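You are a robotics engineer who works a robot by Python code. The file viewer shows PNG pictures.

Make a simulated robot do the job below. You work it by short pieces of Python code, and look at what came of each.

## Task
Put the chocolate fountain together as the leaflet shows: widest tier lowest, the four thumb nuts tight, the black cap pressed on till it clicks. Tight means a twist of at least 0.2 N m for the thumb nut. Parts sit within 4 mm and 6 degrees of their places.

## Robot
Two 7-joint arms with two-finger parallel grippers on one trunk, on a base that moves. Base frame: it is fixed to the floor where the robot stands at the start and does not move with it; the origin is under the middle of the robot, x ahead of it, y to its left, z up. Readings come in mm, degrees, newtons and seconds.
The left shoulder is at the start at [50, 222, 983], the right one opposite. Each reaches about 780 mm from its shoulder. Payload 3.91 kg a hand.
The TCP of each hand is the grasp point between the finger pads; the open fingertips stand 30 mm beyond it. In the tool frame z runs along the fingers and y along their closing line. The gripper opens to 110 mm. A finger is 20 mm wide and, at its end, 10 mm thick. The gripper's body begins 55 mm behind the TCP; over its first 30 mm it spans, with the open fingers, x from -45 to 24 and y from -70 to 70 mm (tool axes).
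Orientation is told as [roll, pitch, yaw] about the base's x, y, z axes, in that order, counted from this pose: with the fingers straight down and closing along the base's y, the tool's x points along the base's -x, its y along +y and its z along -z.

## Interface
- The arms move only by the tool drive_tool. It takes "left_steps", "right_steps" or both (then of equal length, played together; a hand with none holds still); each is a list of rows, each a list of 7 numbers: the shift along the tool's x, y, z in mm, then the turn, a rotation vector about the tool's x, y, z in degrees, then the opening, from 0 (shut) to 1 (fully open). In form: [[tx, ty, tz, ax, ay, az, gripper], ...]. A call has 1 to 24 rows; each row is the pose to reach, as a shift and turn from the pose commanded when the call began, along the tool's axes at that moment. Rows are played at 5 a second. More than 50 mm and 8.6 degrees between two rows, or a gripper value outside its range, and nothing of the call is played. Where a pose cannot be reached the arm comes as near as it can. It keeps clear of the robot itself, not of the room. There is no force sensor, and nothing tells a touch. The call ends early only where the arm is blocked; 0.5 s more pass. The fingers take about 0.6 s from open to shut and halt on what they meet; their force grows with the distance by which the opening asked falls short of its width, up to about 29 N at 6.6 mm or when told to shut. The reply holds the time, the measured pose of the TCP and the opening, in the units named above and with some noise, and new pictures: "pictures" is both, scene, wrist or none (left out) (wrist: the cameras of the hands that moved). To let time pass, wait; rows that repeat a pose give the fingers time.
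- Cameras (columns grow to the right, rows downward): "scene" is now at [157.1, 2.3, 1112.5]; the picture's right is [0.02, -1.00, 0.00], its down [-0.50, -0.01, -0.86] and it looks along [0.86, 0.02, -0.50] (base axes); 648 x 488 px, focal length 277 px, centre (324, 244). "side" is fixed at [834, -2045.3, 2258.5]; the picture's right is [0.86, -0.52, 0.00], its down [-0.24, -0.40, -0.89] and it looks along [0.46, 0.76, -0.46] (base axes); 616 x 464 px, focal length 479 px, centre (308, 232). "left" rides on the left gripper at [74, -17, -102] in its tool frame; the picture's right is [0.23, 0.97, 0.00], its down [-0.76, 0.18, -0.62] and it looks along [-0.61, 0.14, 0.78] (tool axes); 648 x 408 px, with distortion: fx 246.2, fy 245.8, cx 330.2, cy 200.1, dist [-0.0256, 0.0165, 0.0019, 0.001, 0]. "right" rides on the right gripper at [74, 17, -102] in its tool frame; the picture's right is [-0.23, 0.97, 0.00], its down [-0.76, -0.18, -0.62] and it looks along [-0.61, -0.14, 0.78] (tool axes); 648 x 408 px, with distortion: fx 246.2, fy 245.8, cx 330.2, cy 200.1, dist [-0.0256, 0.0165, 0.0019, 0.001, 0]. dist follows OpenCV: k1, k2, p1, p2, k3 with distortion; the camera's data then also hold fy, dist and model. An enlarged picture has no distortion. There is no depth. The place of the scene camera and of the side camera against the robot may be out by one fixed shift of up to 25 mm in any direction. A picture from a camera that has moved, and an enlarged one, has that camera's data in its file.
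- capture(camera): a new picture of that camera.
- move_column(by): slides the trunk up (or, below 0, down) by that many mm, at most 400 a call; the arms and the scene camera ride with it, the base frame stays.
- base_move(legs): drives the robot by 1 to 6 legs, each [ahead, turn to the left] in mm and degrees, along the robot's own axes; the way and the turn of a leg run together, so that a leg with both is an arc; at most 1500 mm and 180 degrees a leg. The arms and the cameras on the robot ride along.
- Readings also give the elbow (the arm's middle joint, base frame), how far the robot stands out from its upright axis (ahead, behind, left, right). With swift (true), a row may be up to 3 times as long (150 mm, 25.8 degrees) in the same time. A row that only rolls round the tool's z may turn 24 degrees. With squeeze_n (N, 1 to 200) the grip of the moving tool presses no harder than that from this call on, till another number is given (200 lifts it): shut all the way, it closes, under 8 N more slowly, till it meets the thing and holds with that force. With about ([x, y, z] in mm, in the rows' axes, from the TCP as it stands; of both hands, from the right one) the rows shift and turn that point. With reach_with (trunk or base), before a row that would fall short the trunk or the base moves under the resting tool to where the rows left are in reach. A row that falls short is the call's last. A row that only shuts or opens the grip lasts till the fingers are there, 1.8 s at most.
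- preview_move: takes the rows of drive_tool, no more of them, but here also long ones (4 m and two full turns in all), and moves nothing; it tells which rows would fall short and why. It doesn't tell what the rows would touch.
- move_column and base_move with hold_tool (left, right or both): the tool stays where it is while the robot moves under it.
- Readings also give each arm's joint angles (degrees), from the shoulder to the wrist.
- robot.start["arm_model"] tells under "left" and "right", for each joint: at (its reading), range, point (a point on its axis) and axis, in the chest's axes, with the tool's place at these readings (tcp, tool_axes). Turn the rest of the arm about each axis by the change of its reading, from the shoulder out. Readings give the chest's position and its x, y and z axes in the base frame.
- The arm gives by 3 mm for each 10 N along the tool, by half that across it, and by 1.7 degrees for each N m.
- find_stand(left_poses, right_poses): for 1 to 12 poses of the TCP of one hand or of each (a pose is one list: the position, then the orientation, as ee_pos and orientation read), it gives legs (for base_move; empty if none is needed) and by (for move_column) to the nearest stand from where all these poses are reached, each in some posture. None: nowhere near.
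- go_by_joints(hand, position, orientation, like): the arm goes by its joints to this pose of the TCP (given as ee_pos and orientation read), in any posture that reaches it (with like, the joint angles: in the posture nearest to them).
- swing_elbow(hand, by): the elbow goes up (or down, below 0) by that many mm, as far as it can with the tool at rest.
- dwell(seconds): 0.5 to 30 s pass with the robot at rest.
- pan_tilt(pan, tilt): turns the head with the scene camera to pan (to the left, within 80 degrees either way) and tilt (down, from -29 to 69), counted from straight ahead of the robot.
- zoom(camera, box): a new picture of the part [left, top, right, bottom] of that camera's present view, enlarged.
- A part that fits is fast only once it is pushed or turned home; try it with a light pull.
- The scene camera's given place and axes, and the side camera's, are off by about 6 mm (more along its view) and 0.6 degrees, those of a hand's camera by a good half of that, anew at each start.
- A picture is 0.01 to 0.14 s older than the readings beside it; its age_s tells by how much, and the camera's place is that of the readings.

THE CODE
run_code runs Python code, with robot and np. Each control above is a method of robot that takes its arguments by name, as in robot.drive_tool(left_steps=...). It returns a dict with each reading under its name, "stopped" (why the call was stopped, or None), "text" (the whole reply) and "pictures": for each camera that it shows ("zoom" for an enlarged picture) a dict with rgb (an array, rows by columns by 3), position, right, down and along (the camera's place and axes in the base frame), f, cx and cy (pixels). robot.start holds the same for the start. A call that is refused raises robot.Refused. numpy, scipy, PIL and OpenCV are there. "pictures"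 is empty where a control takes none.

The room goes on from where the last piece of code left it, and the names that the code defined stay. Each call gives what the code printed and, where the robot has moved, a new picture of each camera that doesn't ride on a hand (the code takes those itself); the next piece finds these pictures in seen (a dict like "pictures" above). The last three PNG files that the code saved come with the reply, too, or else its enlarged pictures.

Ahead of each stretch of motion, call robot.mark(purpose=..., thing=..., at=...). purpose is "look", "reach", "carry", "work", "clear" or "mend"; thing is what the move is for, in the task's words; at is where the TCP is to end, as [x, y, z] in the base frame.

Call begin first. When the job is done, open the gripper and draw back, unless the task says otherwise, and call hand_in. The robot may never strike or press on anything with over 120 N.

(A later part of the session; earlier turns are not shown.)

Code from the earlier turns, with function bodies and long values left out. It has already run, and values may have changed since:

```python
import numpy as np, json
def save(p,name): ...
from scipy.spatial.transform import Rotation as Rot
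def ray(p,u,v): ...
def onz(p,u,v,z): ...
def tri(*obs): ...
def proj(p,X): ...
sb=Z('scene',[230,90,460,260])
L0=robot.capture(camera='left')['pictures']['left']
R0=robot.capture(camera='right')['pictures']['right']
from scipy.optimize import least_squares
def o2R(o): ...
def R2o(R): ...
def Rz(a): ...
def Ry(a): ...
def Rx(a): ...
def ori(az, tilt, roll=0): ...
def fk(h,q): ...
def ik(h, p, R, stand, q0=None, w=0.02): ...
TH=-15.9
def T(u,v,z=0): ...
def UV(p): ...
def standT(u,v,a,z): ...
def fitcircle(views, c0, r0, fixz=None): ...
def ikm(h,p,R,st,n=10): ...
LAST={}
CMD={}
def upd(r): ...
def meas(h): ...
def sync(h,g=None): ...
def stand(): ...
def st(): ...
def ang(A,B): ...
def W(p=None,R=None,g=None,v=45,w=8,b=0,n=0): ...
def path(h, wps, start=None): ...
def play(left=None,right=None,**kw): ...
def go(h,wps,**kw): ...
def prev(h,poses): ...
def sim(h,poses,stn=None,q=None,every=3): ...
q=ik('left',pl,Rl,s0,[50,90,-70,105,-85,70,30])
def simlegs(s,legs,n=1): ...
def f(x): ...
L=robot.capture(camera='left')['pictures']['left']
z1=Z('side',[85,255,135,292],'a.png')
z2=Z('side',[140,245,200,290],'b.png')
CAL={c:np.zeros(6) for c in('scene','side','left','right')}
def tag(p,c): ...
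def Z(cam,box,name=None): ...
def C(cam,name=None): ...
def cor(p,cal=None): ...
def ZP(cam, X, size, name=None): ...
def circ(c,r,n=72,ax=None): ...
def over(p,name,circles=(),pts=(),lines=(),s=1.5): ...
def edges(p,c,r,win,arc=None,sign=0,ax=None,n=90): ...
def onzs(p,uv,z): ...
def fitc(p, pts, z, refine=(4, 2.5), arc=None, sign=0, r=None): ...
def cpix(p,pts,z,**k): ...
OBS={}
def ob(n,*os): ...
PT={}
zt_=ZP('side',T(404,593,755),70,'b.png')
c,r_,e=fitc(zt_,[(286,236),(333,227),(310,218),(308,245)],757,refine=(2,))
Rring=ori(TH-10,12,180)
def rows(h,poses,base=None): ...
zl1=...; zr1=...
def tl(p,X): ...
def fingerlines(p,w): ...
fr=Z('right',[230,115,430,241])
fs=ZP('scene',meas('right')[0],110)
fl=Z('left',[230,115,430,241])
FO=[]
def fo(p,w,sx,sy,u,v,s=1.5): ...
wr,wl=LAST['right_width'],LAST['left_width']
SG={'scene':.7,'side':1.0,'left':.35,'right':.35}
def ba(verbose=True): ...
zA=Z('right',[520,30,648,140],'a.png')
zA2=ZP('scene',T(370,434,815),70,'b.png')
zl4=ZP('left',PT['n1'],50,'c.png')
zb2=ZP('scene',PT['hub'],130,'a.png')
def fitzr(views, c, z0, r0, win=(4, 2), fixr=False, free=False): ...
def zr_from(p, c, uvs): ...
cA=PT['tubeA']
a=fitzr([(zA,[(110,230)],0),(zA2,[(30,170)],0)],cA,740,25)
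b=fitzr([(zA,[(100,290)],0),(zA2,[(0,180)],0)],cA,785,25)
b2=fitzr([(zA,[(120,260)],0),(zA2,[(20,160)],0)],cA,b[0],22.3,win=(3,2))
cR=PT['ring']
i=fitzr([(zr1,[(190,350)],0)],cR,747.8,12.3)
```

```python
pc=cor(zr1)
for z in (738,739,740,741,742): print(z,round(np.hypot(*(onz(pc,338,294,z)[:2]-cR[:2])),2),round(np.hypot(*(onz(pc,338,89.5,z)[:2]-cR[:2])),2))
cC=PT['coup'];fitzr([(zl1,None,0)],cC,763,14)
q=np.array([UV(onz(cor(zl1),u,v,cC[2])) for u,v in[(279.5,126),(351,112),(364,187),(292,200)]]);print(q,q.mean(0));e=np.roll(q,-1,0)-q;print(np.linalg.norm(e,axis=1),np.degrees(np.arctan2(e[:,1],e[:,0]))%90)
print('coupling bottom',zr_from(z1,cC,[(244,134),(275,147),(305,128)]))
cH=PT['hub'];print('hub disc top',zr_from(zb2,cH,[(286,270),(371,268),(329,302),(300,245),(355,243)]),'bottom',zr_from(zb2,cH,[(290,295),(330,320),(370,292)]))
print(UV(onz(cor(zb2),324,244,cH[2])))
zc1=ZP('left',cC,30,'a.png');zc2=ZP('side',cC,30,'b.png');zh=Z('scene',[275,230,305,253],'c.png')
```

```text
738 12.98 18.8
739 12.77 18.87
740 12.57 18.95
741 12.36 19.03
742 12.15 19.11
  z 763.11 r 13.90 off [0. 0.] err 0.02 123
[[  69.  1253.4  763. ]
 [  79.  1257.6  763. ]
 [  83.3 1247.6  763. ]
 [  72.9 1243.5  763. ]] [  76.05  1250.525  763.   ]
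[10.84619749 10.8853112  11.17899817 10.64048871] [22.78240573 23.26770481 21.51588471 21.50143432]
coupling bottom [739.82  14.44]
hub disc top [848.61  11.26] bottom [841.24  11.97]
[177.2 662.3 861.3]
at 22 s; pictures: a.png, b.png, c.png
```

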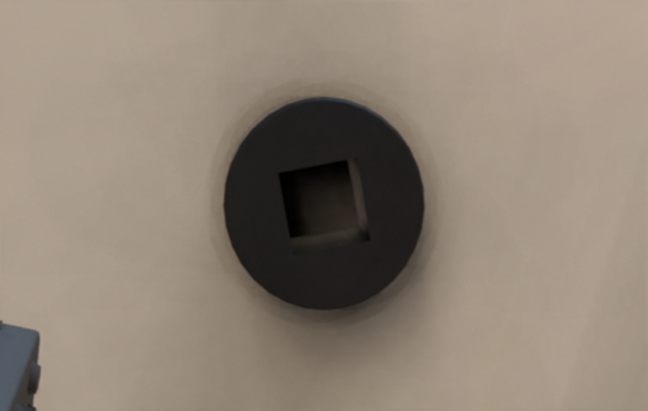

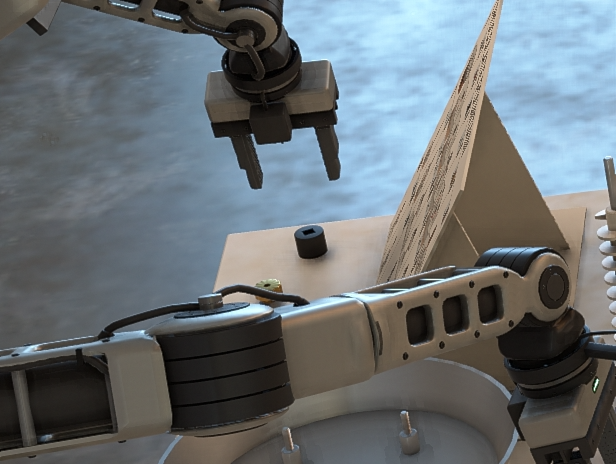

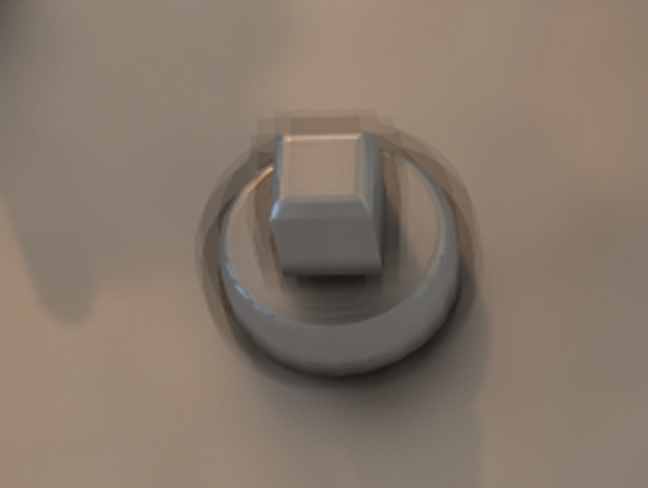

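```python
ZT=740.3
sync('left');sync('right')
def hd(az): return Rz(az)@np.array([1.,0,0])
tip=np.array([*PT['ring'][:2],ZT+1.2+2.08])+hd(TH-10)*2
gR=tip-Rring[:,2]*30
Rc=ori(TH+112.2,0,180);gL=np.array([*PT['coup'][:2],778.5])
pr=path('right',[W(gR+[0,0,22],Rring,0.5,v=22,b=1),W(gR+[0,0,1.5],v=8)])
pl=path('left',[W(gL+[0,0,25],Rc,0.42,v=20,w=7,b=1),W(gL,v=9)])
print(len(pr),len(pl));prev('right',pr);prev('left',pl)
robot.mark(purpose='reach',thing='red seal ring (right hand) and coupling (left hand)',at=gR.round().tolist())
r=play(left=pl,right=pr);st()
a1=ZP('right',PT['ring'],70,'a.png');a2=ZP('left',PT['coup'],60,'b.png');a3=ZP('side',PT['ring'],60,'c.png')
```

```text
6 7
every row is in reach
every row is in reach
left [1063.9, 728.0, 777.6] uv [  74.  1251.1] [-0.1, -0.3, -83.6] w 46.1 q [44.7, 93.7, -86.4, 68.7, -68.9, 53.2, 80.9] elb [-117. 1118. 1135.] dev [-1.8  1.2 -0.9] [-0.3  0.1  0.1]
right [1197.3, 0.6, 773.0] uv [401.5 588.1] [0.1, 11.8, 154.0] w 55.5 q [78.8, -7.3, -115.4, 37.8, -88.8, 60.1, 59.4] elb [ 157.  424. 1070.] dev [ 1.7 -1.1 -1.4] [-0.   0.2 -0.1]
t 24.0 base [644.5, 167.0, -16.6] chest [644.0, 166.4, 1135.5] head [0.0, 57.9]
at 24 s; pictures: scene, side, a.png, b.png, c.png
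```

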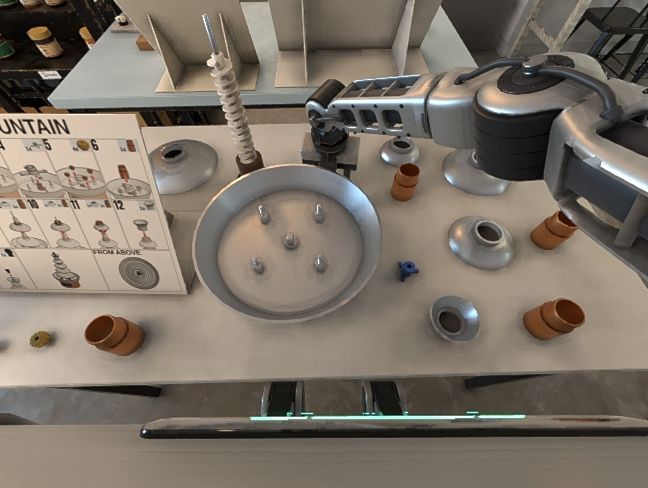

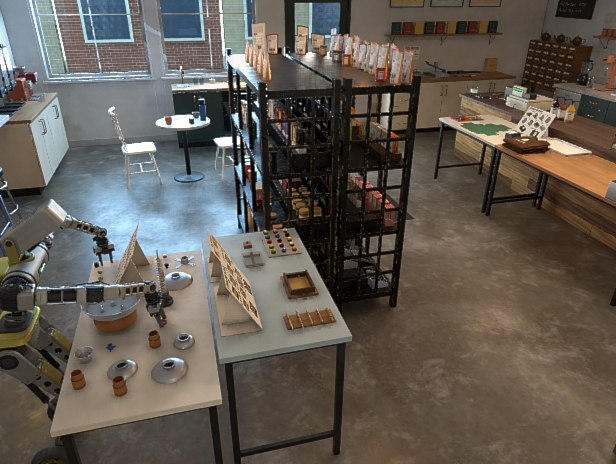

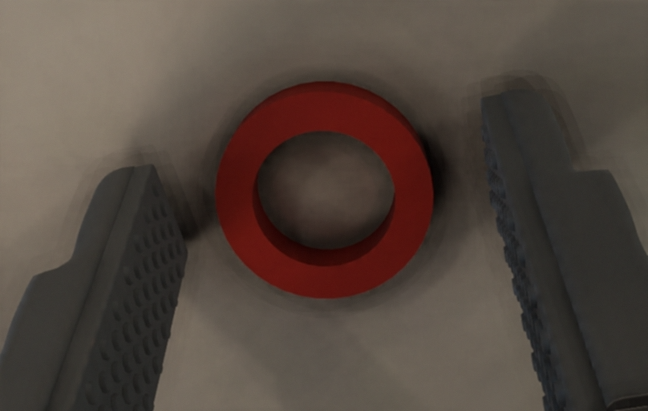

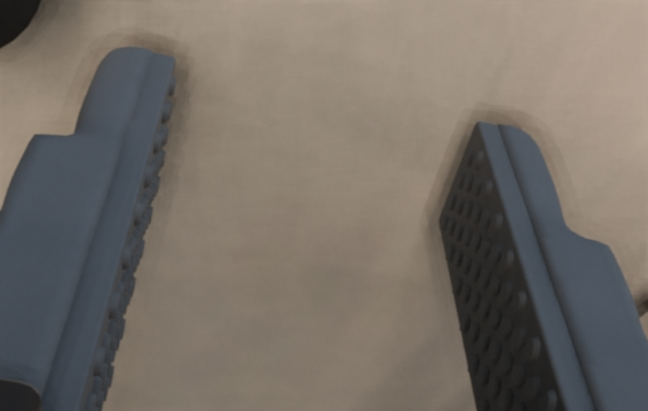

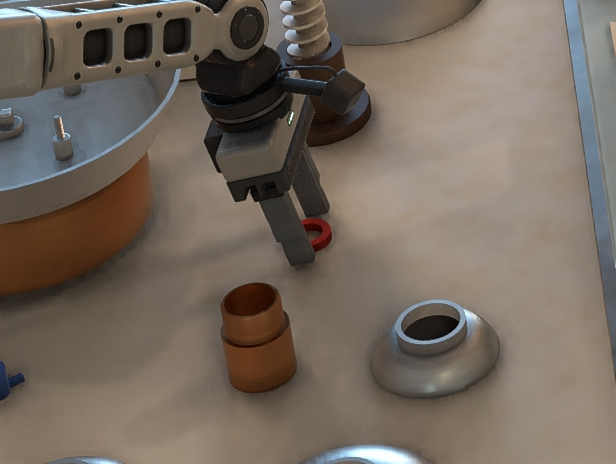

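```python
Lp=C('left','a.png');a2=ZP('side',PT['coup'],60,'b.png')
for p,R,g in pl: print(UV(p),R2o(R).round(1),round(g*110))
print(UV(PT['coup']),proj(cor(Lp),PT['coup']))
```

```text
[  78.6 1229.2  849.5] [  0.6  11.3 -99.9] 57
[  77.7 1236.7  833.3] [  0.7   7.3 -94.2] 53
[  76.8 1244.2  817.1] [  0.5   3.3 -88.5] 49
[  76.2 1249.2  803.6] [  0.    0.  -83.7] 46
[  76.  1250.5  794.3] [  0.    0.  -83.7] 46
[  76.  1250.5  786.4] [  0.    0.  -83.7] 46
[  76.  1250.5  778.5] [  0.    0.  -83.7] 46
[  76.  1250.5  763. ] [[333.32025524 179.35557715]]
at 24 s; pictures: a.png, b.png
```

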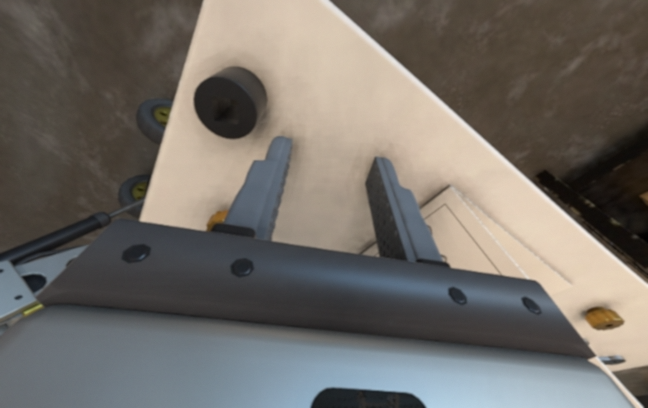

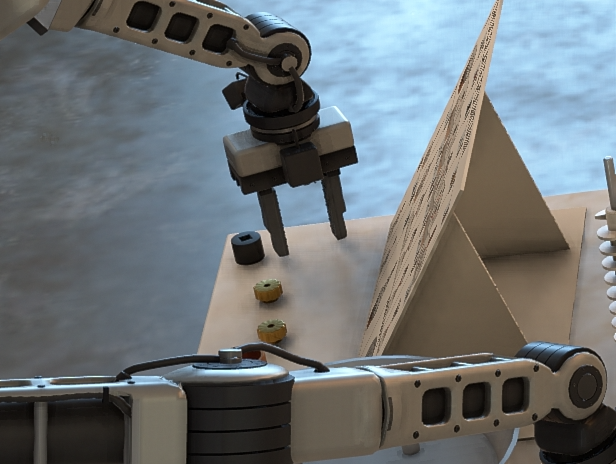

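```python
r=robot.capture(camera='left');print(list(r.keys()));print(r['text'])
MNT={}
for h,p in(('left',L0),('right',R0)):
    a=np.array(robot.start[h+'_ee_pos']);R=o2R(robot.start[h+'_orientation']);M=np.array([p['right'],p['down'],p['along']]).T
    MNT[h]=(R.T@(p['position']-a),R.T@M);print(h,MNT[h][0].round(2),MNT[h][1].T.round(4))
def tcp_of(p):
    t,Rm=MNT[p['cam']];M=np.array([p['right'],p['down'],p['along']]).T;U,_,Vt=np.linalg.svd(M@Rm.T);R=U@Vt;return p['position']-R@t,R
for p in (zl1,fl,zl4,zc1,Lp,zr1,fr,zA,a1):
    a,R=tcp_of(p);print(p['cam'],a.round(2),R2o(R).round(2),'tag',p['tcp'][0])
print(CMD['left'][0],CMD['right'][0])
c=onz(cor(Lp),226,107,763);print(UV(c))
zc3=ZP('left',c,50,'a.png');zn=Z('left',[540,280,648,380],'b.png')
```

```text
['stopped', 'text', 'taken', 'pictures']
taken
left [  72.6  -16.5 -102.4] [[ 2.276e-01  9.738e-01  2.000e-04]
 [-7.618e-01  1.781e-01 -6.228e-01]
 [-6.066e-01  1.416e-01  7.823e-01]]
right [  72.2   16.7 -102.2] [[-0.2261  0.9741 -0.0021]
 [-0.7623 -0.1782 -0.6222]
 [-0.6066 -0.1391  0.7829]]
left [1061.41  699.93  865.37] [ 1.0000e-02  1.5310e+01 -1.0578e+02] tag [1061.1  698.2  865.8]
left [1061.41  699.93  865.37] [ 1.0000e-02  1.5310e+01 -1.0578e+02] tag [1061.1  698.2  865.8]
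left [1061.41  699.93  865.37] [ 1.0000e-02  1.5310e+01 -1.0578e+02] tag [1061.1  698.2  865.8]
left [1061.41  699.93  865.37] [ 1.0000e-02  1.5310e+01 -1.0578e+02] tag [1061.1  698.2  865.8]
left [1063.86  729.63  777.04] [ -0.18  -0.23 -83.64] tag [1063.9  728.   777.6]
right [1185.17   10.58  864.06] [ -0.19  12.02 153.94] tag [1184.3   10.2  862.9]
right [1185.17   10.58  864.06] [ -0.19  12.02 153.94] tag [1184.3   10.2  862.9]
right [1185.17   10.58  864.06] [ -0.19  12.02 153.94] tag [1184.3   10.2  862.9]
right [1.19732e+03 1.13000e+00 7.73350e+02] [-6.0000e-02  1.1870e+01  1.5391e+02] tag [1.1973e+03 6.0000e-01 7.7300e+02]
[1065.70150434  726.81312868  778.5       ] [1195.60992167    1.68391273  774.42442802]
[  14.5 1254.5  763. ]
at 24 s; pictures: a.png, b.png
```

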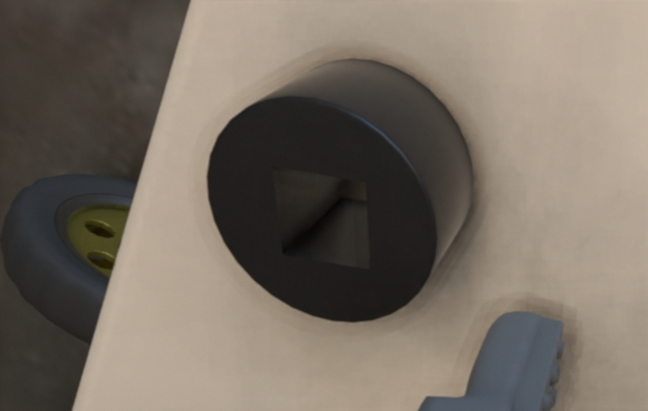

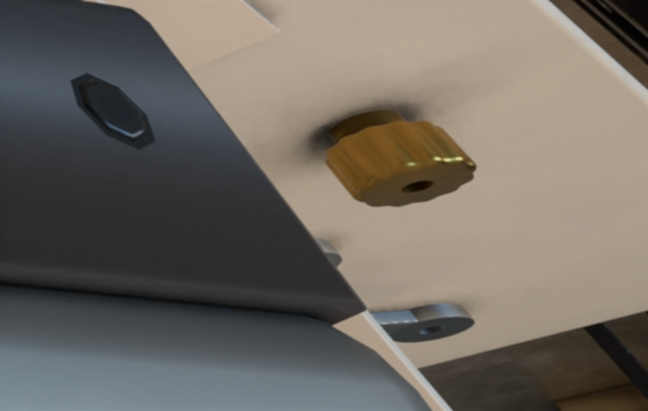

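```python
c,r_,e=fitc(zc3,[(207,190),(437,245),(290,97),(355,322),(240,272),(390,150)],763,refine=(3,2));print(UV(c),r_,e);COUP=c
q=np.array([UV(onz(cor(zc3),u,v,763)) for u,v in[(273,169),(366,182),(371,269),(283,255)]]);print(q.mean(0));e=np.roll(q,-1,0)-q;print(np.linalg.norm(e,axis=1),np.degrees(np.arctan2(e[:,1],e[:,0]))%90)
OBS['nut3'].append((zn,418,185))
print(tri((cor(zn),418,185),(cor(z2),254,107)),UV(tri((cor(zn),418,185),(cor(z2),254,107))[0]))
ob('ring',cpix(a1,[(216,195),(433,195),(325,298),(325,92),(250,120)],747.8,arc=[(330,210)]))
print(np.array(tcp_of(a1)[1]).T@(PT['ring']-meas('right')[0]))
```

```text
[  14.9 1253.   763. ] 13.901266501048587 0.027703008167836884
[  14.9  1252.75  763.  ]
[11.00181803 11.04943437 11.0923397  10.78378412] [27.03086026 25.17352452 25.64100582 24.66381471]
(array([1395.1,  646.2,  754.5]), [1.2, 1.2]) [ 414.9 1263.2  754.5]
  circle [404.8 587.7 747.8] r 18.78 err 0.03 px 323.8 200.8
[-2.99662384 -0.2165181  25.1576734 ]
at 24 s; pictures: none, as the robot has not moved
```

```python
Rc=ori(TH+115.6,0,180);gL=np.array([*COUP[:2],779.])
p0=CMD['left'][0]
pl=path('left',[W(p0+[0,0,32],g=0.55,v=16,b=.5),W(gL+[0,0,32],Rc,v=21),W(n=1),W(gL,v=10)])
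robot.mark(purpose='mend',thing='coupling',at=gL.round().tolist())
r=play(left=pl);st()
a2=ZP('left',COUP,70,'b.png');Lp=C('left','a.png')
```

```text
left [1006.6, 747.8, 778.9] uv [  13.4 1254.5] [0.2, -0.1, -80.5] w 60.6 q [44.6, 102.1, -94.8, 76.1, -62.8, 45.8, 78.6] elb [-152. 1113. 1161.] dev [-1.   1.8 -0.1] [-0.1 -0.2 -0.2]
right [1197.3, 0.5, 772.9] uv [401.6 588. ] [0.1, 11.8, 154.0] w 55.5 q [79.2, -7.0, -115.4, 38.4, -88.8, 60.3, 59.6] elb [ 157.  420. 1070.] dev [ 1.7 -1.2 -1.5] [-0.   0.2 -0.1]
t 26.4 base [644.5, 167.0, -16.6] chest [644.3, 165.4, 1132.4] head [0.0, 57.9]
at 26 s; pictures: scene, side, b.png, a.png
```

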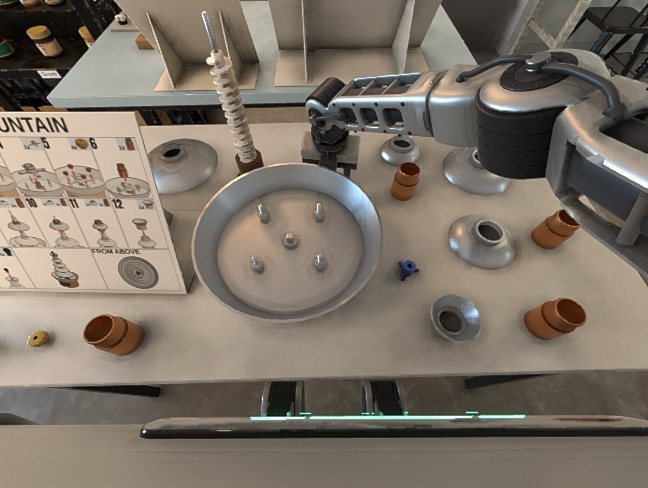

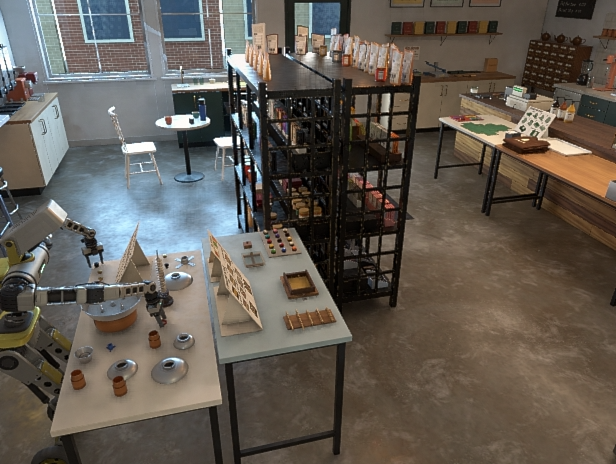

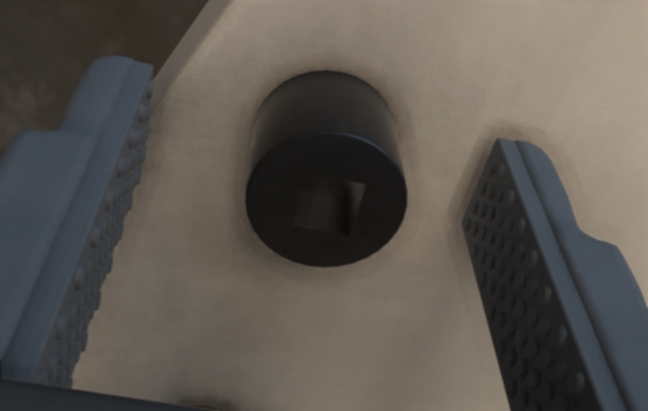

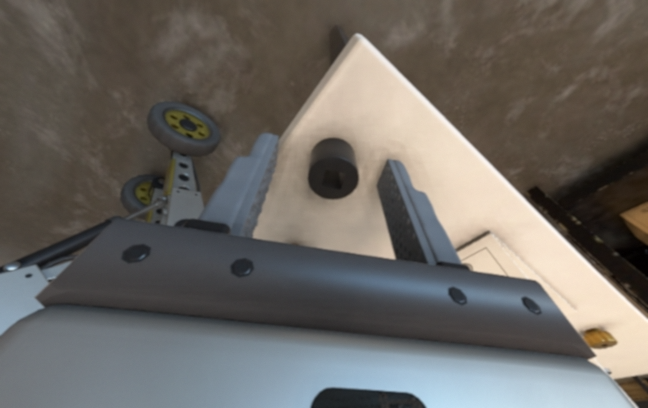

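```python
for z in (60,100,130): 
    w=onz(cor(Lp),185,127,z);s0=stand();print('wheel',z,(Rz(s0[2]).T@(w-[s0[0],s0[1],0])).round(),(Rz(s0[2]).T@(onz(cor(Lp),140,190,z)-[s0[0],s0[1],0])).round(),np.linalg.norm(onz(cor(Lp),150,112,z)-onz(cor(Lp),221,142,z)).round())
print('corner',UV(onz(cor(Lp),357,34,ZT)),UV(onz(cor(Lp),282,135,ZT)),UV(onz(cor(Lp),590,270,ZT)))
robot.mark(purpose='reach',thing='red seal ring (right hand) and coupling (left hand)',at=meas('right')[0].round().tolist())
def grip(h,g,n=1): return [(CMD[h][0],CMD[h][1],g)]*n
r=play(left=grip('left',0),right=grip('right',0),squeeze_n=25);st()
a1=ZP('right',PT['ring'],55,'a.png');a2=ZP('left',COUP,45,'b.png')
```

```text
wheel 60 [-43. 158.  60.] [ -95. -225.   60.] 232.0
wheel 100 [-35. 185. 100.] [ -84. -179.  100.] 221.0
wheel 130 [-28. 206. 130.] [ -76. -144.  130.] 212.0
corner [ -17.  1311.1  740.3] [ -18.  1248.   740.3] [ 272.9 1310.   740.3]
left [1006.5, 747.6, 778.7] uv [  13.4 1254.3] [0.2, 0.0, -80.5] w 25.6 q [44.6, 102.1, -94.7, 76.1, -62.9, 45.9, 78.7] elb [-148. 1114. 1159.] dev [-1.1  1.6 -0.3] [ 0.  -0.2 -0.2]
right [1197.4, 0.4, 772.8] uv [401.7 587.9] [0.1, 11.8, 154.0] w 37.2 q [79.2, -7.1, -115.4, 38.4, -88.8, 60.3, 59.6] elb [ 157.  420. 1070.] dev [ 1.8 -1.3 -1.6] [-0.   0.2 -0.1]
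t 27.9 base [644.5, 167.0, -16.6] chest [644.3, 165.4, 1132.4] head [0.0, 57.9]
at 28 s; pictures: scene, side, a.png, b.png
```

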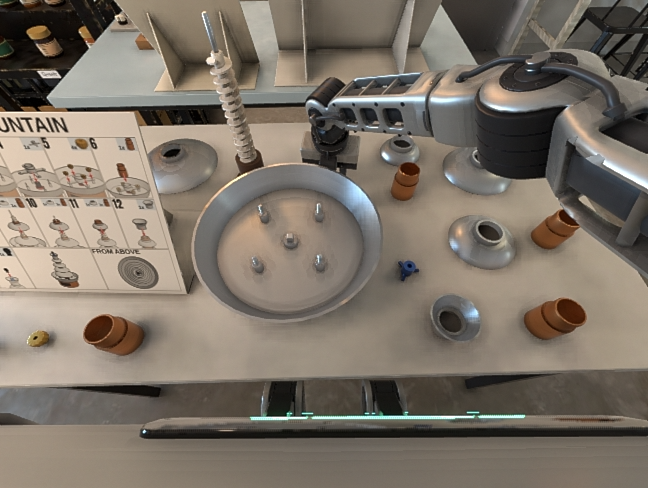

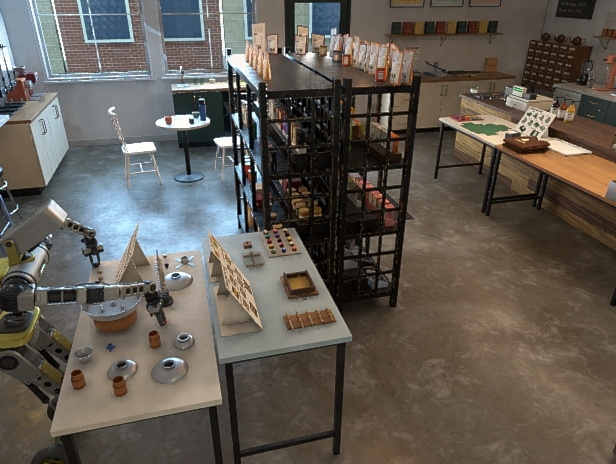

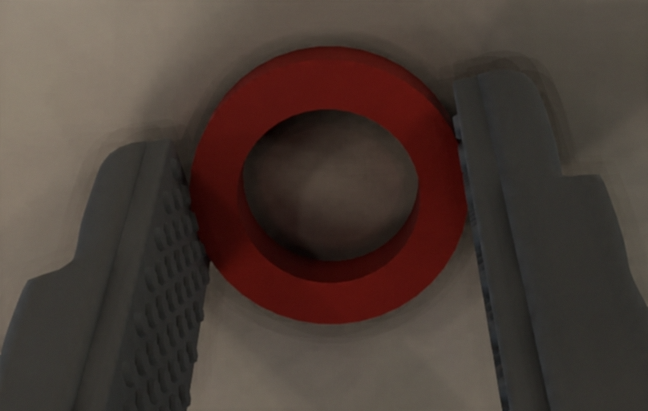

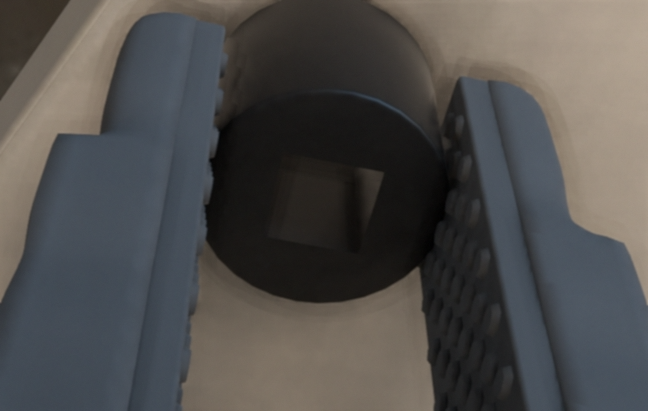

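```python
def inhand(p,X): a,R=p['tcp'];return R.T@(np.array(X)-a)
c,r_,e=fitc(a1,[(192,180),(467,190),(330,323),(330,60),(240,95),(420,90)],747.8,arc=[(20,160)],refine=(4,2));print(UV(c),r_,e,inhand(a1,c))
c,r_,e=fitc(a1,[(244,175),(418,180),(330,110),(280,125),(385,128)],747.8,arc=[(190,350)],refine=(4,2));print(UV(c),r_,e,inhand(a1,c));ringT=inhand(a1,c)
c,r_,e=fitc(a2,[(204,205),(445,190),(325,301),(325,92)],763,arc=[(30,150),(240,300)],refine=(4,2));print(UV(c),r_,e,inhand(a2,c));coupT=inhand(a2,c)
HUB=PT['hub'].copy()
sync('left');sync('right')
Rring2=ori(TH,12,180)
def tcp_for(X,R,inh): return np.array(X,float)-R@inh
p0=CMD['right'][0];e1=tcp_for([*HUB[:2],935],Rring2,ringT)
pr=path('right',[W(p0+[0,0,25],v=15,b=.5),W([*p0[:2],965],v=40,b=2),W(e1,Rring2,v=35)])
p0=CMD['left'][0]
pl=path('left',[W(p0+[0,0,25],v=15,b=.5),W(p0+[0,0,110],v=40,b=1.5),W(T(70,950,990),ori(TH+10,0,180),v=35)])
print(len(pr),len(pl));prev('right',pr);prev('left',pl)
robot.mark(purpose='carry',thing='red seal ring (right hand) and coupling (left hand)',at=e1.round().tolist())
r=play(left=pl,right=pr);st()
Rp=C('right','a.png');h1=ZP('right',HUB,60,'b.png');h2=ZP('scene',HUB+[0,0,30],150,'c.png')
```

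```text
[404.4 587.1 747.8] 18.73753700996717 0.020134556456930852 [-2.32039621  0.30032516 25.0555273 ]
[404.5 587.  747.8] 12.373365661476512 0.01322900904381985 [-2.24604638  0.43816281 25.07130038]
[  14.7 1253.1  763. ] 13.852428711386134 0.02676043611733725 [-1.60057655  0.58240354 15.70212863]
13 17
every row is in reach
every row is in reach
left [977.0, 440.7, 992.5] uv [ 69.1 951. ] [0.2, -0.1, 174.0] w 25.6 q [51.2, 109.3, -44.8, 139.5, -76.1, 85.9, 45.5] elb [-177. 1101. 1198.] dev [-0.6  1.2  2.5] [-0.2  0.1 -0.1]
right [998.4, 133.5, 961.4] uv [173.8 661.4] [0.0, 12.2, 164.3] w 37.2 q [112.5, -0.4, -106.6, 104.5, -83.9, 71.3, 101.4] elb [ 149.  391. 1242.] dev [-1.1 -0.8  1.4] [-0.1 -0.2  0.2]
t 31.8 base [644.5, 167.0, -16.6] chest [644.2, 165.5, 1132.8] head [0.0, 57.9]
at 32 s; pictures: scene, side, a.png, b.png, c.png
```

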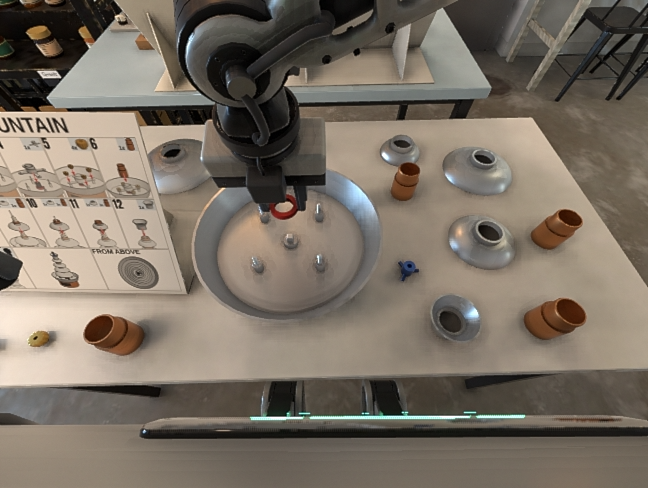

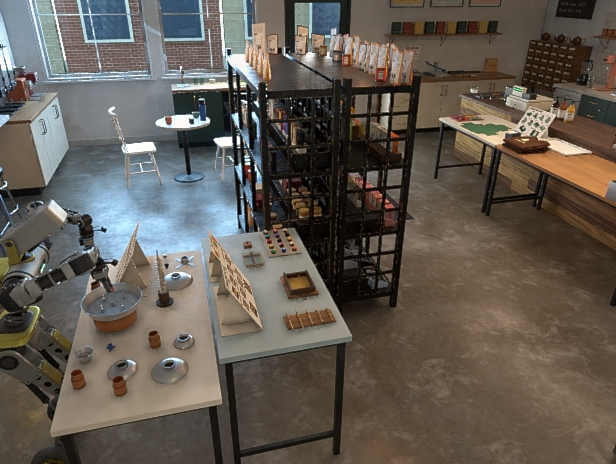

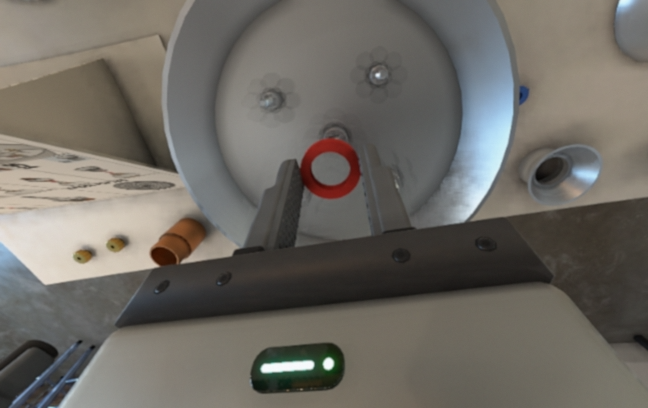

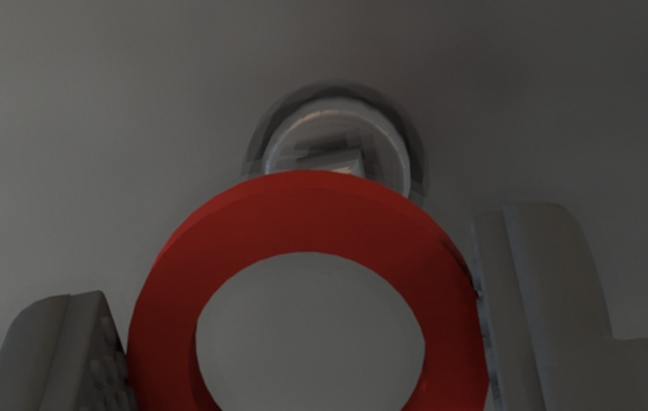

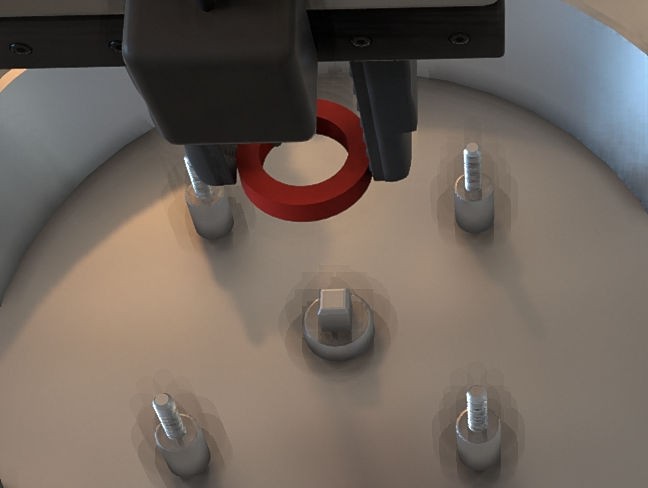

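```python
k1=ZP('right',PT['sBL'],30,'a.png');k2=ZP('right',PT['sBR'],30,'b.png');k3=Z('right',[290,115,400,205],'c.png')
for p,n in((k1,'sBL'),(k2,'sBR')): print(proj(cor(p),PT[n]))
c,r_,e=fitc(h1,[(264,170),(410,185),(337,103),(290,120),(390,125)],848,arc=[(195,350)],refine=(4,2));print('disc',UV(c),r_,e)
```

```text
[[325.81301778 206.88143572]]
[[323.298512   205.85461343]]
disc [179.2 660.3 848. ] 11.500690227346029 0.04659160890957903
at 32 s; pictures: a.png, b.png, c.png
```

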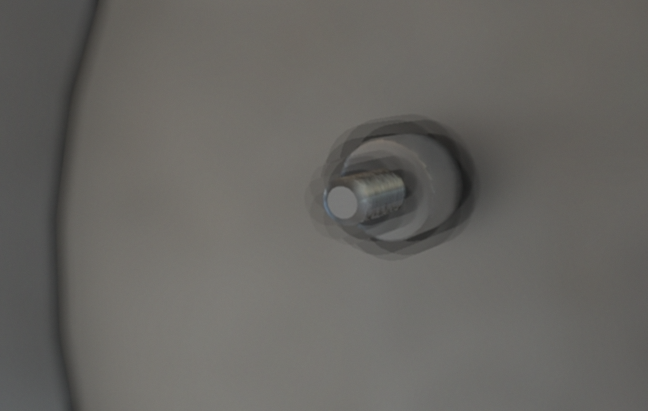

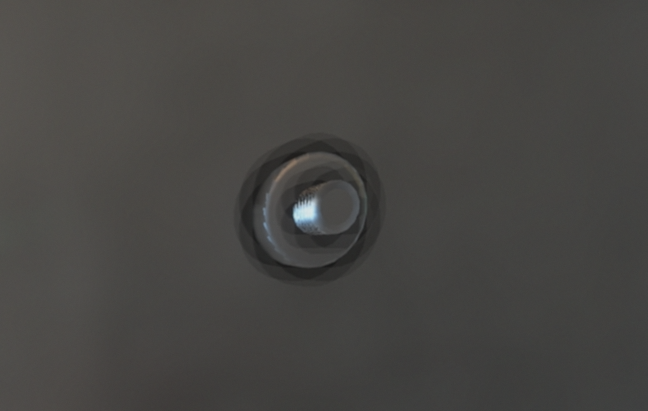

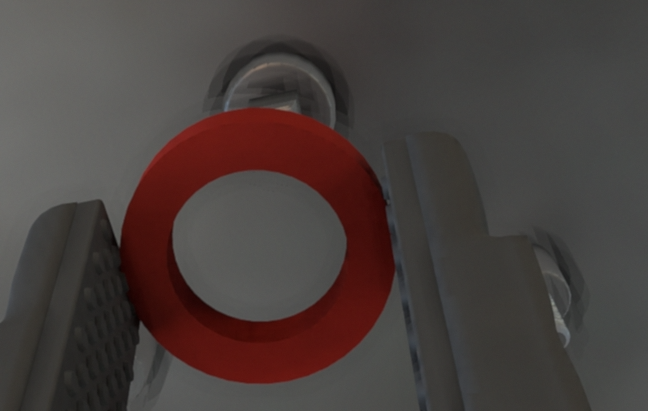

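```python
ob('sBL',(k1,342.5,202),(zb2,151,68));ob('sBR',(k2,339,204),(zb2,492,60));ob('sFL',(zb2,116,366));ob('sFR',(zb2,498,357));ob('hub',(zb2,324,244))
w=LAST['right_width'];fo(k3,w,1,-1,101,200,1);fo(k3,w,1,1,383,141,1)
ci=fitc(k3,[(173,235),(347,245),(258,170),(200,190),(320,192)],936.4,arc=[(190,350)],refine=(4,2));print('ring now',UV(ci[0]),ci[1],inhand(k3,ci[0]))
cs=fitc(h2,[(260,160),(364,152),(310,118),(305,186),(275,130)],936.4,arc=[(30,150)],refine=(3,2),r=12.4);print('ring scene',UV(cs[0]),cs[1:])
ba()
c,r_,e=fitc(h1,[(264,170),(410,185),(337,103),(290,120),(390,125)],848,arc=[(195,350)],refine=(4,2));print('disc',UV(c),r_,e)
print(UV(np.mean([PT[n] for n in('sBL','sBR','sFL','sFR')],0)))
```

```text
ring now [178.9 660.5 936.4] 12.26045351126571 [-0.32990728  0.98329983 25.50631984]
ring scene [177.3 662.1 936.4] (12.4, 0.03783492279741729)
sBL [224.6 707.9 878. ] sc:0.4 si:0.5 le:0.1 ri:0.4 sc:0.8
sBR [224.6 614.8 878.4] sc:0.3 si:0.1 le:0.0 ri:0.2 sc:0.3
sFL [130.8 707.6 879.4] sc:0.1 si:0.4 sc:0.1
sFR [131.2 614.7 878.9] sc:0.1 si:0.0 sc:0.1
hub [177.5 661.3 860.6] sc:0.4 si:0.8 sc:0.8 sc:0.2
n2 [  56.5 1088.7  754.9] sc:0.1 le:0.0 si:0.1
n1 [  44.4 1166.9  755.4] sc:0.3 le:0.2 si:0.4 le:0.3
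tubeL [ 53.4 944.2 810. ] le:0.2 sc:0.9 si:1.1
augtop [ 414.1  767.8 1065.1] sc:0.0 si:0.0
nut3 [ 415.  1263.6  755.5] si:0.9 le:0.2
ring [404.2 588.3 746.7] si:0.5 ri:0.2 ri:0.1
coup [  76.  1250.5  763.3] si:0.4 le:0.0
tubeA [369.6 426.5 810.4] ri:0.0 sc:0.2 si:0.3
fing  ri:0.4 ri:0.3 ri:0.7 le:0.1 le:0.2 le:0.1 sc:0.5 sc:0.6 sc:0.5 ri:1.1 ri:0.9
{'scene': [-2.91, 1.4, -8.28, -0.52, -0.36, 0.63], 'side': [-1.9, 2.88, -5.03, 0.18, -0.01, -0.33], 'left': [-1.77, -0.29, 7.06, 0.17, 0.18, 0.44], 'right': [0.78, -1.0, -3.73, 0.52, 0.05, -0.47], 'shift': [-2.05, 13.32, 3.13], 'fin': [9.67, 0.81, 30.03]}
disc [179.5 660.7 848. ] 11.479716121348247 0.045992022590064074
[177.8 661.3 878.7]
at 32 s; pictures: none, as the robot has not moved
```

```python
MNT['left']=(np.array([74,-17,-102.]),MNT['left'][1]);MNT['right']=(np.array([74,17,-102.]),MNT['right'][1])
def show(p):
    a,R=tcp_of(p);b,B=p['tcp'];print(p['cam'],(a-b).round(2),'tool',(R.T@(a-b)).round(2),np.degrees(Rot.from_matrix(R@B.T).as_rotvec()).round(2))
for p in (L,zl1,a2,zr1,a1,Rp,h1,k1,k3,C('right'),C('left')): show(p)
```

```text
left [ 0.86 -0.05 -0.84] tool [0.58 0.44 0.95] [-0.06 -0.1  -0.09]
left [ 0.4   0.2  -0.41] tool [0.18 0.33 0.48] [ 0.   -0.02  0.02]
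left [0.61 1.05 0.57] tool [ 0.94  0.78 -0.57] [-0.11 -0.15 -0.07]
right [-0.62  1.44  0.98] tool [-0.96 -1.03 -1.2 ] [ 0.11 -0.19 -0.02]
right [-1.56  1.66  0.16] tool [-2.05 -0.81 -0.6 ] [ 0.09 -0.13 -0.09]
right [-0.55  0.61 -1.34] tool [-0.97 -0.44  1.16] [ 0.08 -0.06 -0.18]
right [-0.55  0.61 -1.34] tool [-0.97 -0.44  1.16] [ 0.08 -0.06 -0.18]
right [-0.55  0.61 -1.34] tool [-0.97 -0.44  1.16] [ 0.08 -0.06 -0.18]
right [-0.55  0.61 -1.34] tool [-0.97 -0.44  1.16] [ 0.08 -0.06 -0.18]
right [-0.55  0.61 -1.34] tool [-0.97 -0.44  1.16] [ 0.08 -0.06 -0.18]
left [2.11 0.14 0.58] tool [ 2.09 -0.36 -0.58] [-0.04 -0.16  0.06]
at 32 s; pictures: none, as the robot has not moved
```

```python
def tag(p,c):
    p['cam']=c
    if c in('left','right'): p['tcp']=tcp_of(p)
    return p
for n in OBS:
    for p,u,v in OBS[n]:
        if p['cam'] in('left','right'): tag(p,p['cam'])
for p in (fr,fl,k3,a1,a2,h1,zr1): tag(p,p['cam'])
fs['tcp']=zr1['tcp']
def now(h): return C(h)['tcp']
def sync(h,g=None):
    p,R=now(h);CMD[h]=[p,R,CMD[h][2] if g is None else g]
ob('ringheld',cpix(k3,[(173,235),(347,245),(258,170),(200,190),(320,192)],935,arc=[(190,350)],refine=(4,2)),cpix(h2,[(260,160),(364,152),(310,118),(305,186),(275,130)],935,arc=[(30,150)],refine=(3,2)))
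ba()
c,r_,e=fitc(a1,[(244,175),(418,180),(330,110),(280,125),(385,128)],PT['ring'][2],arc=[(190,350)],refine=(4,2));print(UV(c),r_,e,inhand(a1,c))
ci=fitc(k3,[(173,235),(347,245),(258,170),(200,190),(320,192)],PT['ringheld'][2],arc=[(190,350)],refine=(4,2));print('ring now',UV(ci[0]),ci[1],inhand(k3,ci[0]))
c,r_,e=fitc(h1,[(264,170),(410,185),(337,103),(290,120),(390,125)],848,arc=[(195,350)],refine=(4,2));print('disc',UV(c),r_,e)
print(UV(np.mean([PT[n] for n in('sBL','sBR','sFL','sFR')],0)))
```

```text
circle [178.2 661.  935. ] r 12.35 err 0.01 px 257.6 259.7
Traceback (most recent call last):
  File "code38", line 14, in <module>
    ob('ringheld',cpix(k3,[(173,235),(347,245),(258,170),(200,190),(320,192)],935,arc=[(190,350)],refine=(4,2)),cpix(h2,[(260,160),(364,152),(310,118),(305,186),(275,130)],935,arc=[(30,150)],refine=(3,2)))
                                                                                                                ~~~~^^^^^^^^^^^^^^^^^^^^^^^^^^^^^^^^^^^^^^^^^^^^^^^^^^^^^^^^^^^^^^^^^^^^^^^^^^^^^^^^^^^^^^^^
  File "code19", line 77, in cpix
    c,r,e=fitc(p,pts,z,**k);pc=cor(p);u,v=proj(pc,c)[0];print('  circle',UV(c),'r',round(r,2),'err',round(e,2),'px',round(u,1),round(v,1));return (p,u,v)
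          ~~~~^^^^^^^^^^^^^
  File "code19", line 69, in fitc
    X=onzs(p,uv,z)
  File "code19", line 63, in onzs
    uv=np.array(uv,float);d=np.array(p['along'])+((uv[:,0]-p['cx'])/p['f'])[:,None]*p['right']+((uv[:,1]-p['cy'])/p['f'])[:,None]*p['down']
                                                   ~~^^^^^
IndexError: too many indices for array: array is 1-dimensional, but 2 were indexed
at 32 s; pictures: none, as the robot has not moved
```

```python
over(h2,'a.png',circles=[(cs[0],12.4),(cs[0],18.9)])
o2=cpix(h2,[(238,165),(374,160),(305,205),(260,192),(355,190)],935,refine=(),r=18.9)
o3=cpix(h2,[(260,160),(351,150),(305,186),(272,178),(338,175)],935,refine=(2,),arc=[(20,160)],r=12.4)
ob('ringheld',(k3,257.6,259.7),o3)
ba()
c,r_,e=fitc(a1,[(244,175),(418,180),(330,110),(280,125),(385,128)],PT['ring'][2],arc=[(190,350)],refine=(4,2));print(UV(c),r_,e,inhand(a1,c))
ci=fitc(k3,[(173,235),(347,245),(258,170),(200,190),(320,192)],PT['ringheld'][2],arc=[(190,350)],refine=(4,2));print('ring now',UV(ci[0]),ci[1],inhand(k3,ci[0]))
c,r_,e=fitc(h1,[(264,170),(410,185),(337,103),(290,120),(390,125)],848,arc=[(195,350)],refine=(4,2));print('disc',UV(c),r_,e)
print(UV(np.mean([PT[n] for n in('sBL','sBR','sFL','sFR')],0)))
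```

```text
circle [177.7 659.8 935. ] r 18.9 err 0.13 px 308.2 150.7
  circle [177.8 661.  935. ] r 12.4 err 0.03 px 303.9 150.7
sBL [223.9 709.1 878.7] sc:0.2 si:0.2 le:0.1 ri:0.3 sc:0.6
sBR [223.9 615.8 879.1] sc:0.5 si:0.3 le:0.1 ri:0.3 sc:0.5
sFL [130.3 708.5 880. ] sc:0.1 si:0.4 sc:0.2
sFR [130.7 615.8 879.5] sc:0.1 si:0.0 sc:0.1
hub [177.  662.3 861.3] sc:0.3 si:0.8 sc:0.6 sc:0.2
n2 [  56.4 1088.8  755.6] sc:0.1 le:0.0 si:0.1
n1 [  44.3 1167.   755.7] sc:0.4 le:0.2 si:0.4 le:0.3
tubeL [ 53.3 944.5 810.7] le:0.2 sc:0.8 si:1.1
augtop [ 413.6  768.4 1065.8] sc:0.2 si:0.1
nut3 [ 414.5 1263.6  755.8] si:0.8 le:0.2
ring [403.3 589.5 747.1] si:0.7 ri:0.2 ri:0.2
coup [  76.1 1250.7  763.8] si:0.6 le:0.1
tubeA [368.9 427.5 811.3] ri:0.1 sc:0.4 si:0.5
ringheld [177.2 661.9 935.6] ri:0.0 sc:0.2
fing  ri:0.0 ri:0.1 ri:0.2 le:0.2 le:0.2 le:0.0 sc:0.9 sc:0.9 sc:0.5 ri:0.1 ri:0.2
{'scene': [-2.38, 1.38, -7.81, -0.48, -0.32, 0.62], 'side': [-3.17, 1.63, -4.44, 0.13, 0.01, -0.32], 'left': [-1.05, -0.94, 6.53, 0.01, 0.02, 0.44], 'right': [0.78, -0.22, -4.99, 0.28, -0.17, -0.52], 'shift': [-2.01, 15.4, 3.39], 'fin': [9.66, 0.94, 30.08]}
[403.1 588.6 747.1] 12.574572571055828 0.012628258422907379 [-2.036899   -0.06055736 26.04960954]
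ring now [177.2 661.8 935.6] 12.445290413546061 [-1.19533979  0.08518148 24.79521888]
disc [178.3 661.9 848. ] 11.564440324379696 0.046822839144697426
[177.2 662.3 879.3]
at 32 s; pictures: a.png
```

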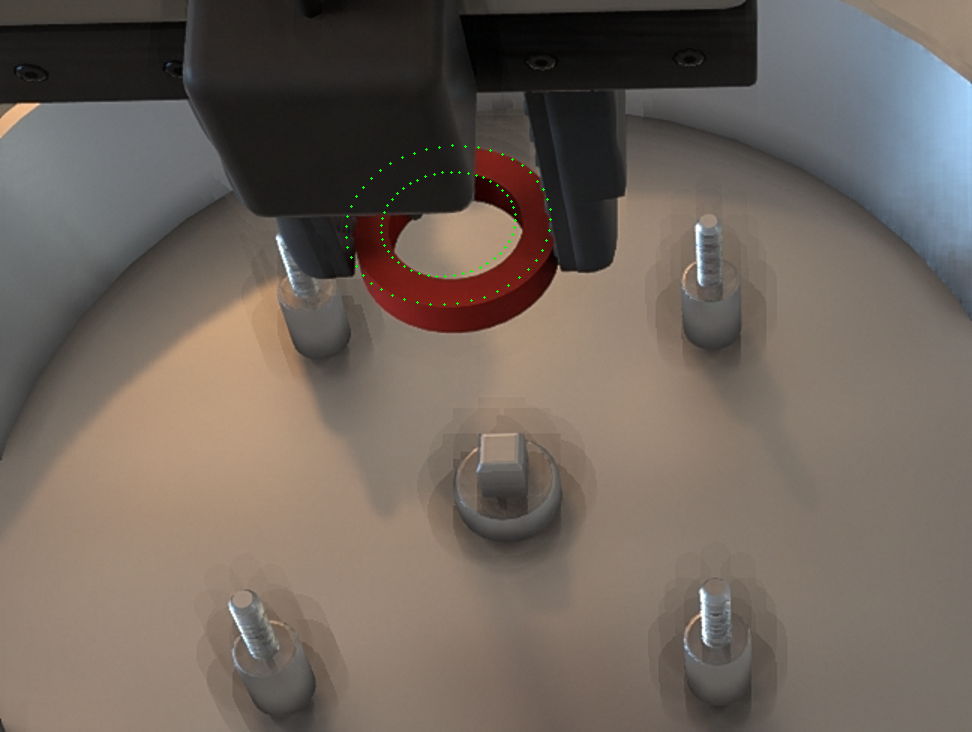

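```python
AX=np.mean([PT[n] for n in('sBL','sBR','sFL','sFR')],0)+hd(TH)*0.3
sync('right');ringT=inhand(k3,[*ci[0][:2],935.5]);ringN=CMD['right'][1].T@np.array([0,0,1.])
R=CMD['right'][1];e1=tcp_for([*AX[:2],859.3],R,ringT)
robot.mark(purpose='carry',thing='red seal ring',at=e1.round().tolist())
r=go('right',[W(e1+[0,0,15],v=22,b=.5),W(e1,v=7.5)]);st()
h3=ZP('right',[*AX[:2],855],50,'a.png');h4=ZP('scene',[*AX[:2],855],60,'b.png')
a,R=h3['tcp'];print('ring at',UV(a+R@ringT),'axis',UV(AX))
```

```text
left [976.9, 440.6, 992.6] uv [ 69.  950.9] [0.2, 0.0, 174.3] w 25.6 q [51.2, 109.3, -44.9, 139.5, -76.0, 85.8, 45.6] elb [-177. 1102. 1195.] dev [-0.7  1.1  2.6] [-0.2  0.   0.2]
right [997.3, 132.7, 883.8] uv [173.  660.4] [0.1, 12.5, 164.2] w 37.2 q [104.8, -3.7, -114.6, 103.3, -93.5, 65.2, 106.4] elb [ 159.  403. 1201.] dev [-0.9 -1.8 -0.1] [-0.3 -0.2  0.1]
t 33.2 base [644.5, 167.0, -16.6] chest [644.3, 165.4, 1132.8] head [0.0, 57.9]
ring at [176.3 661.6 860. ] axis [177.5 662.3 879.3]
at 33 s; pictures: scene, side, a.png, b.png
```

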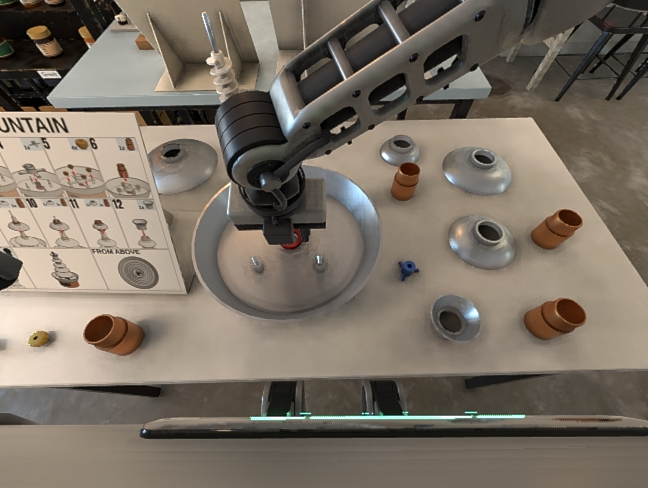

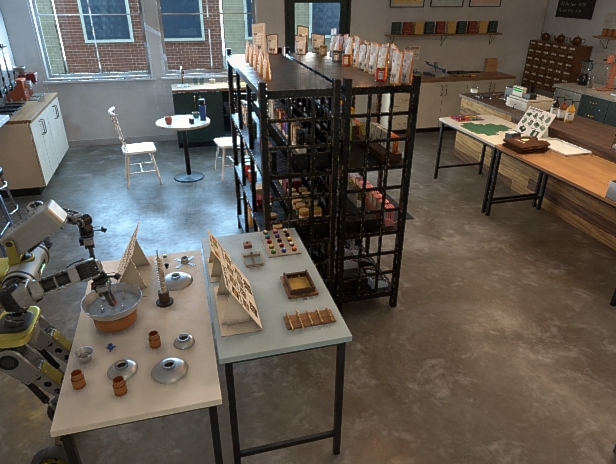

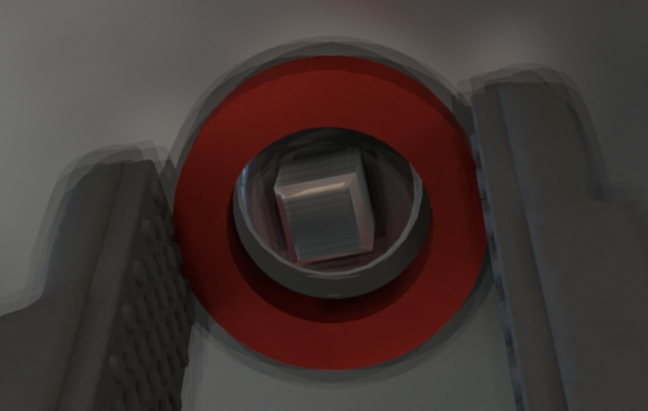

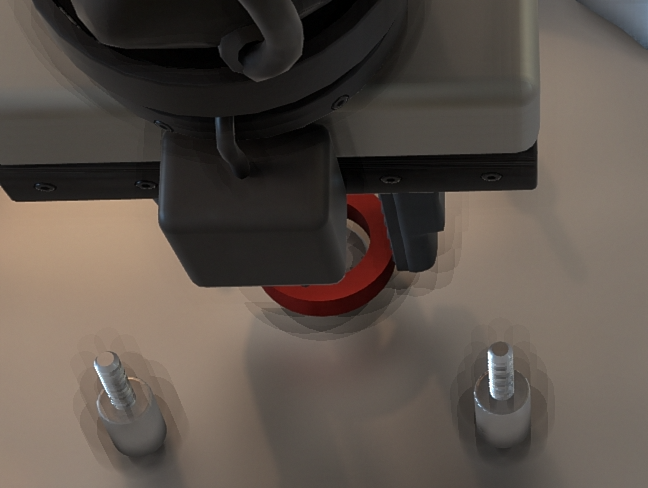

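```python
pc=cor(h3)
rc=fitc(h3,[(227,225),(432,228),(328,127),(260,152),(400,152)],860,arc=[(200,340)],refine=(4,2));print('ring',UV(rc[0]),rc[1:])
for z in (847.6,848.6):
    d=fitc(h3,[(241,200),(424,195),(330,279),(270,256),(395,252)],z,arc=[(0,180)],refine=(2.5,1.5),sign=-1);print('disc',UV(d[0]),d[1:])
q=np.array([UV(onz(pc,u,v,861.3)) for u,v in[(286,197),(349,188),(361,252),(297,263)]]);print(q.mean(0));e=np.roll(q,-1,0)-q;print(np.linalg.norm(e,axis=1),np.degrees(np.arctan2(e[:,1],e[:,0]))%90)
over(h3,'a.png',circles=[(rc[0],rc[1]),(rc[0]-[0,0,8],rc[1]),(d[0],d[1])],s=2)
```

```text
ring [176.1 661.6 860. ] (12.554033400937447, 0.01829546637312429)
disc [176.6 662.1 847.6] (11.756592849144958, 0.06694139182641035)
disc [176.9 662.  848.6] (11.681570419825288, 0.06653260319017562)
[177.225 662.1   861.3  ]
[7.61051904 8.00562302 7.800641   8.3150466 ] [86.9872125  87.85241457 89.26547897 86.55261315]
at 33 s; pictures: a.png
```

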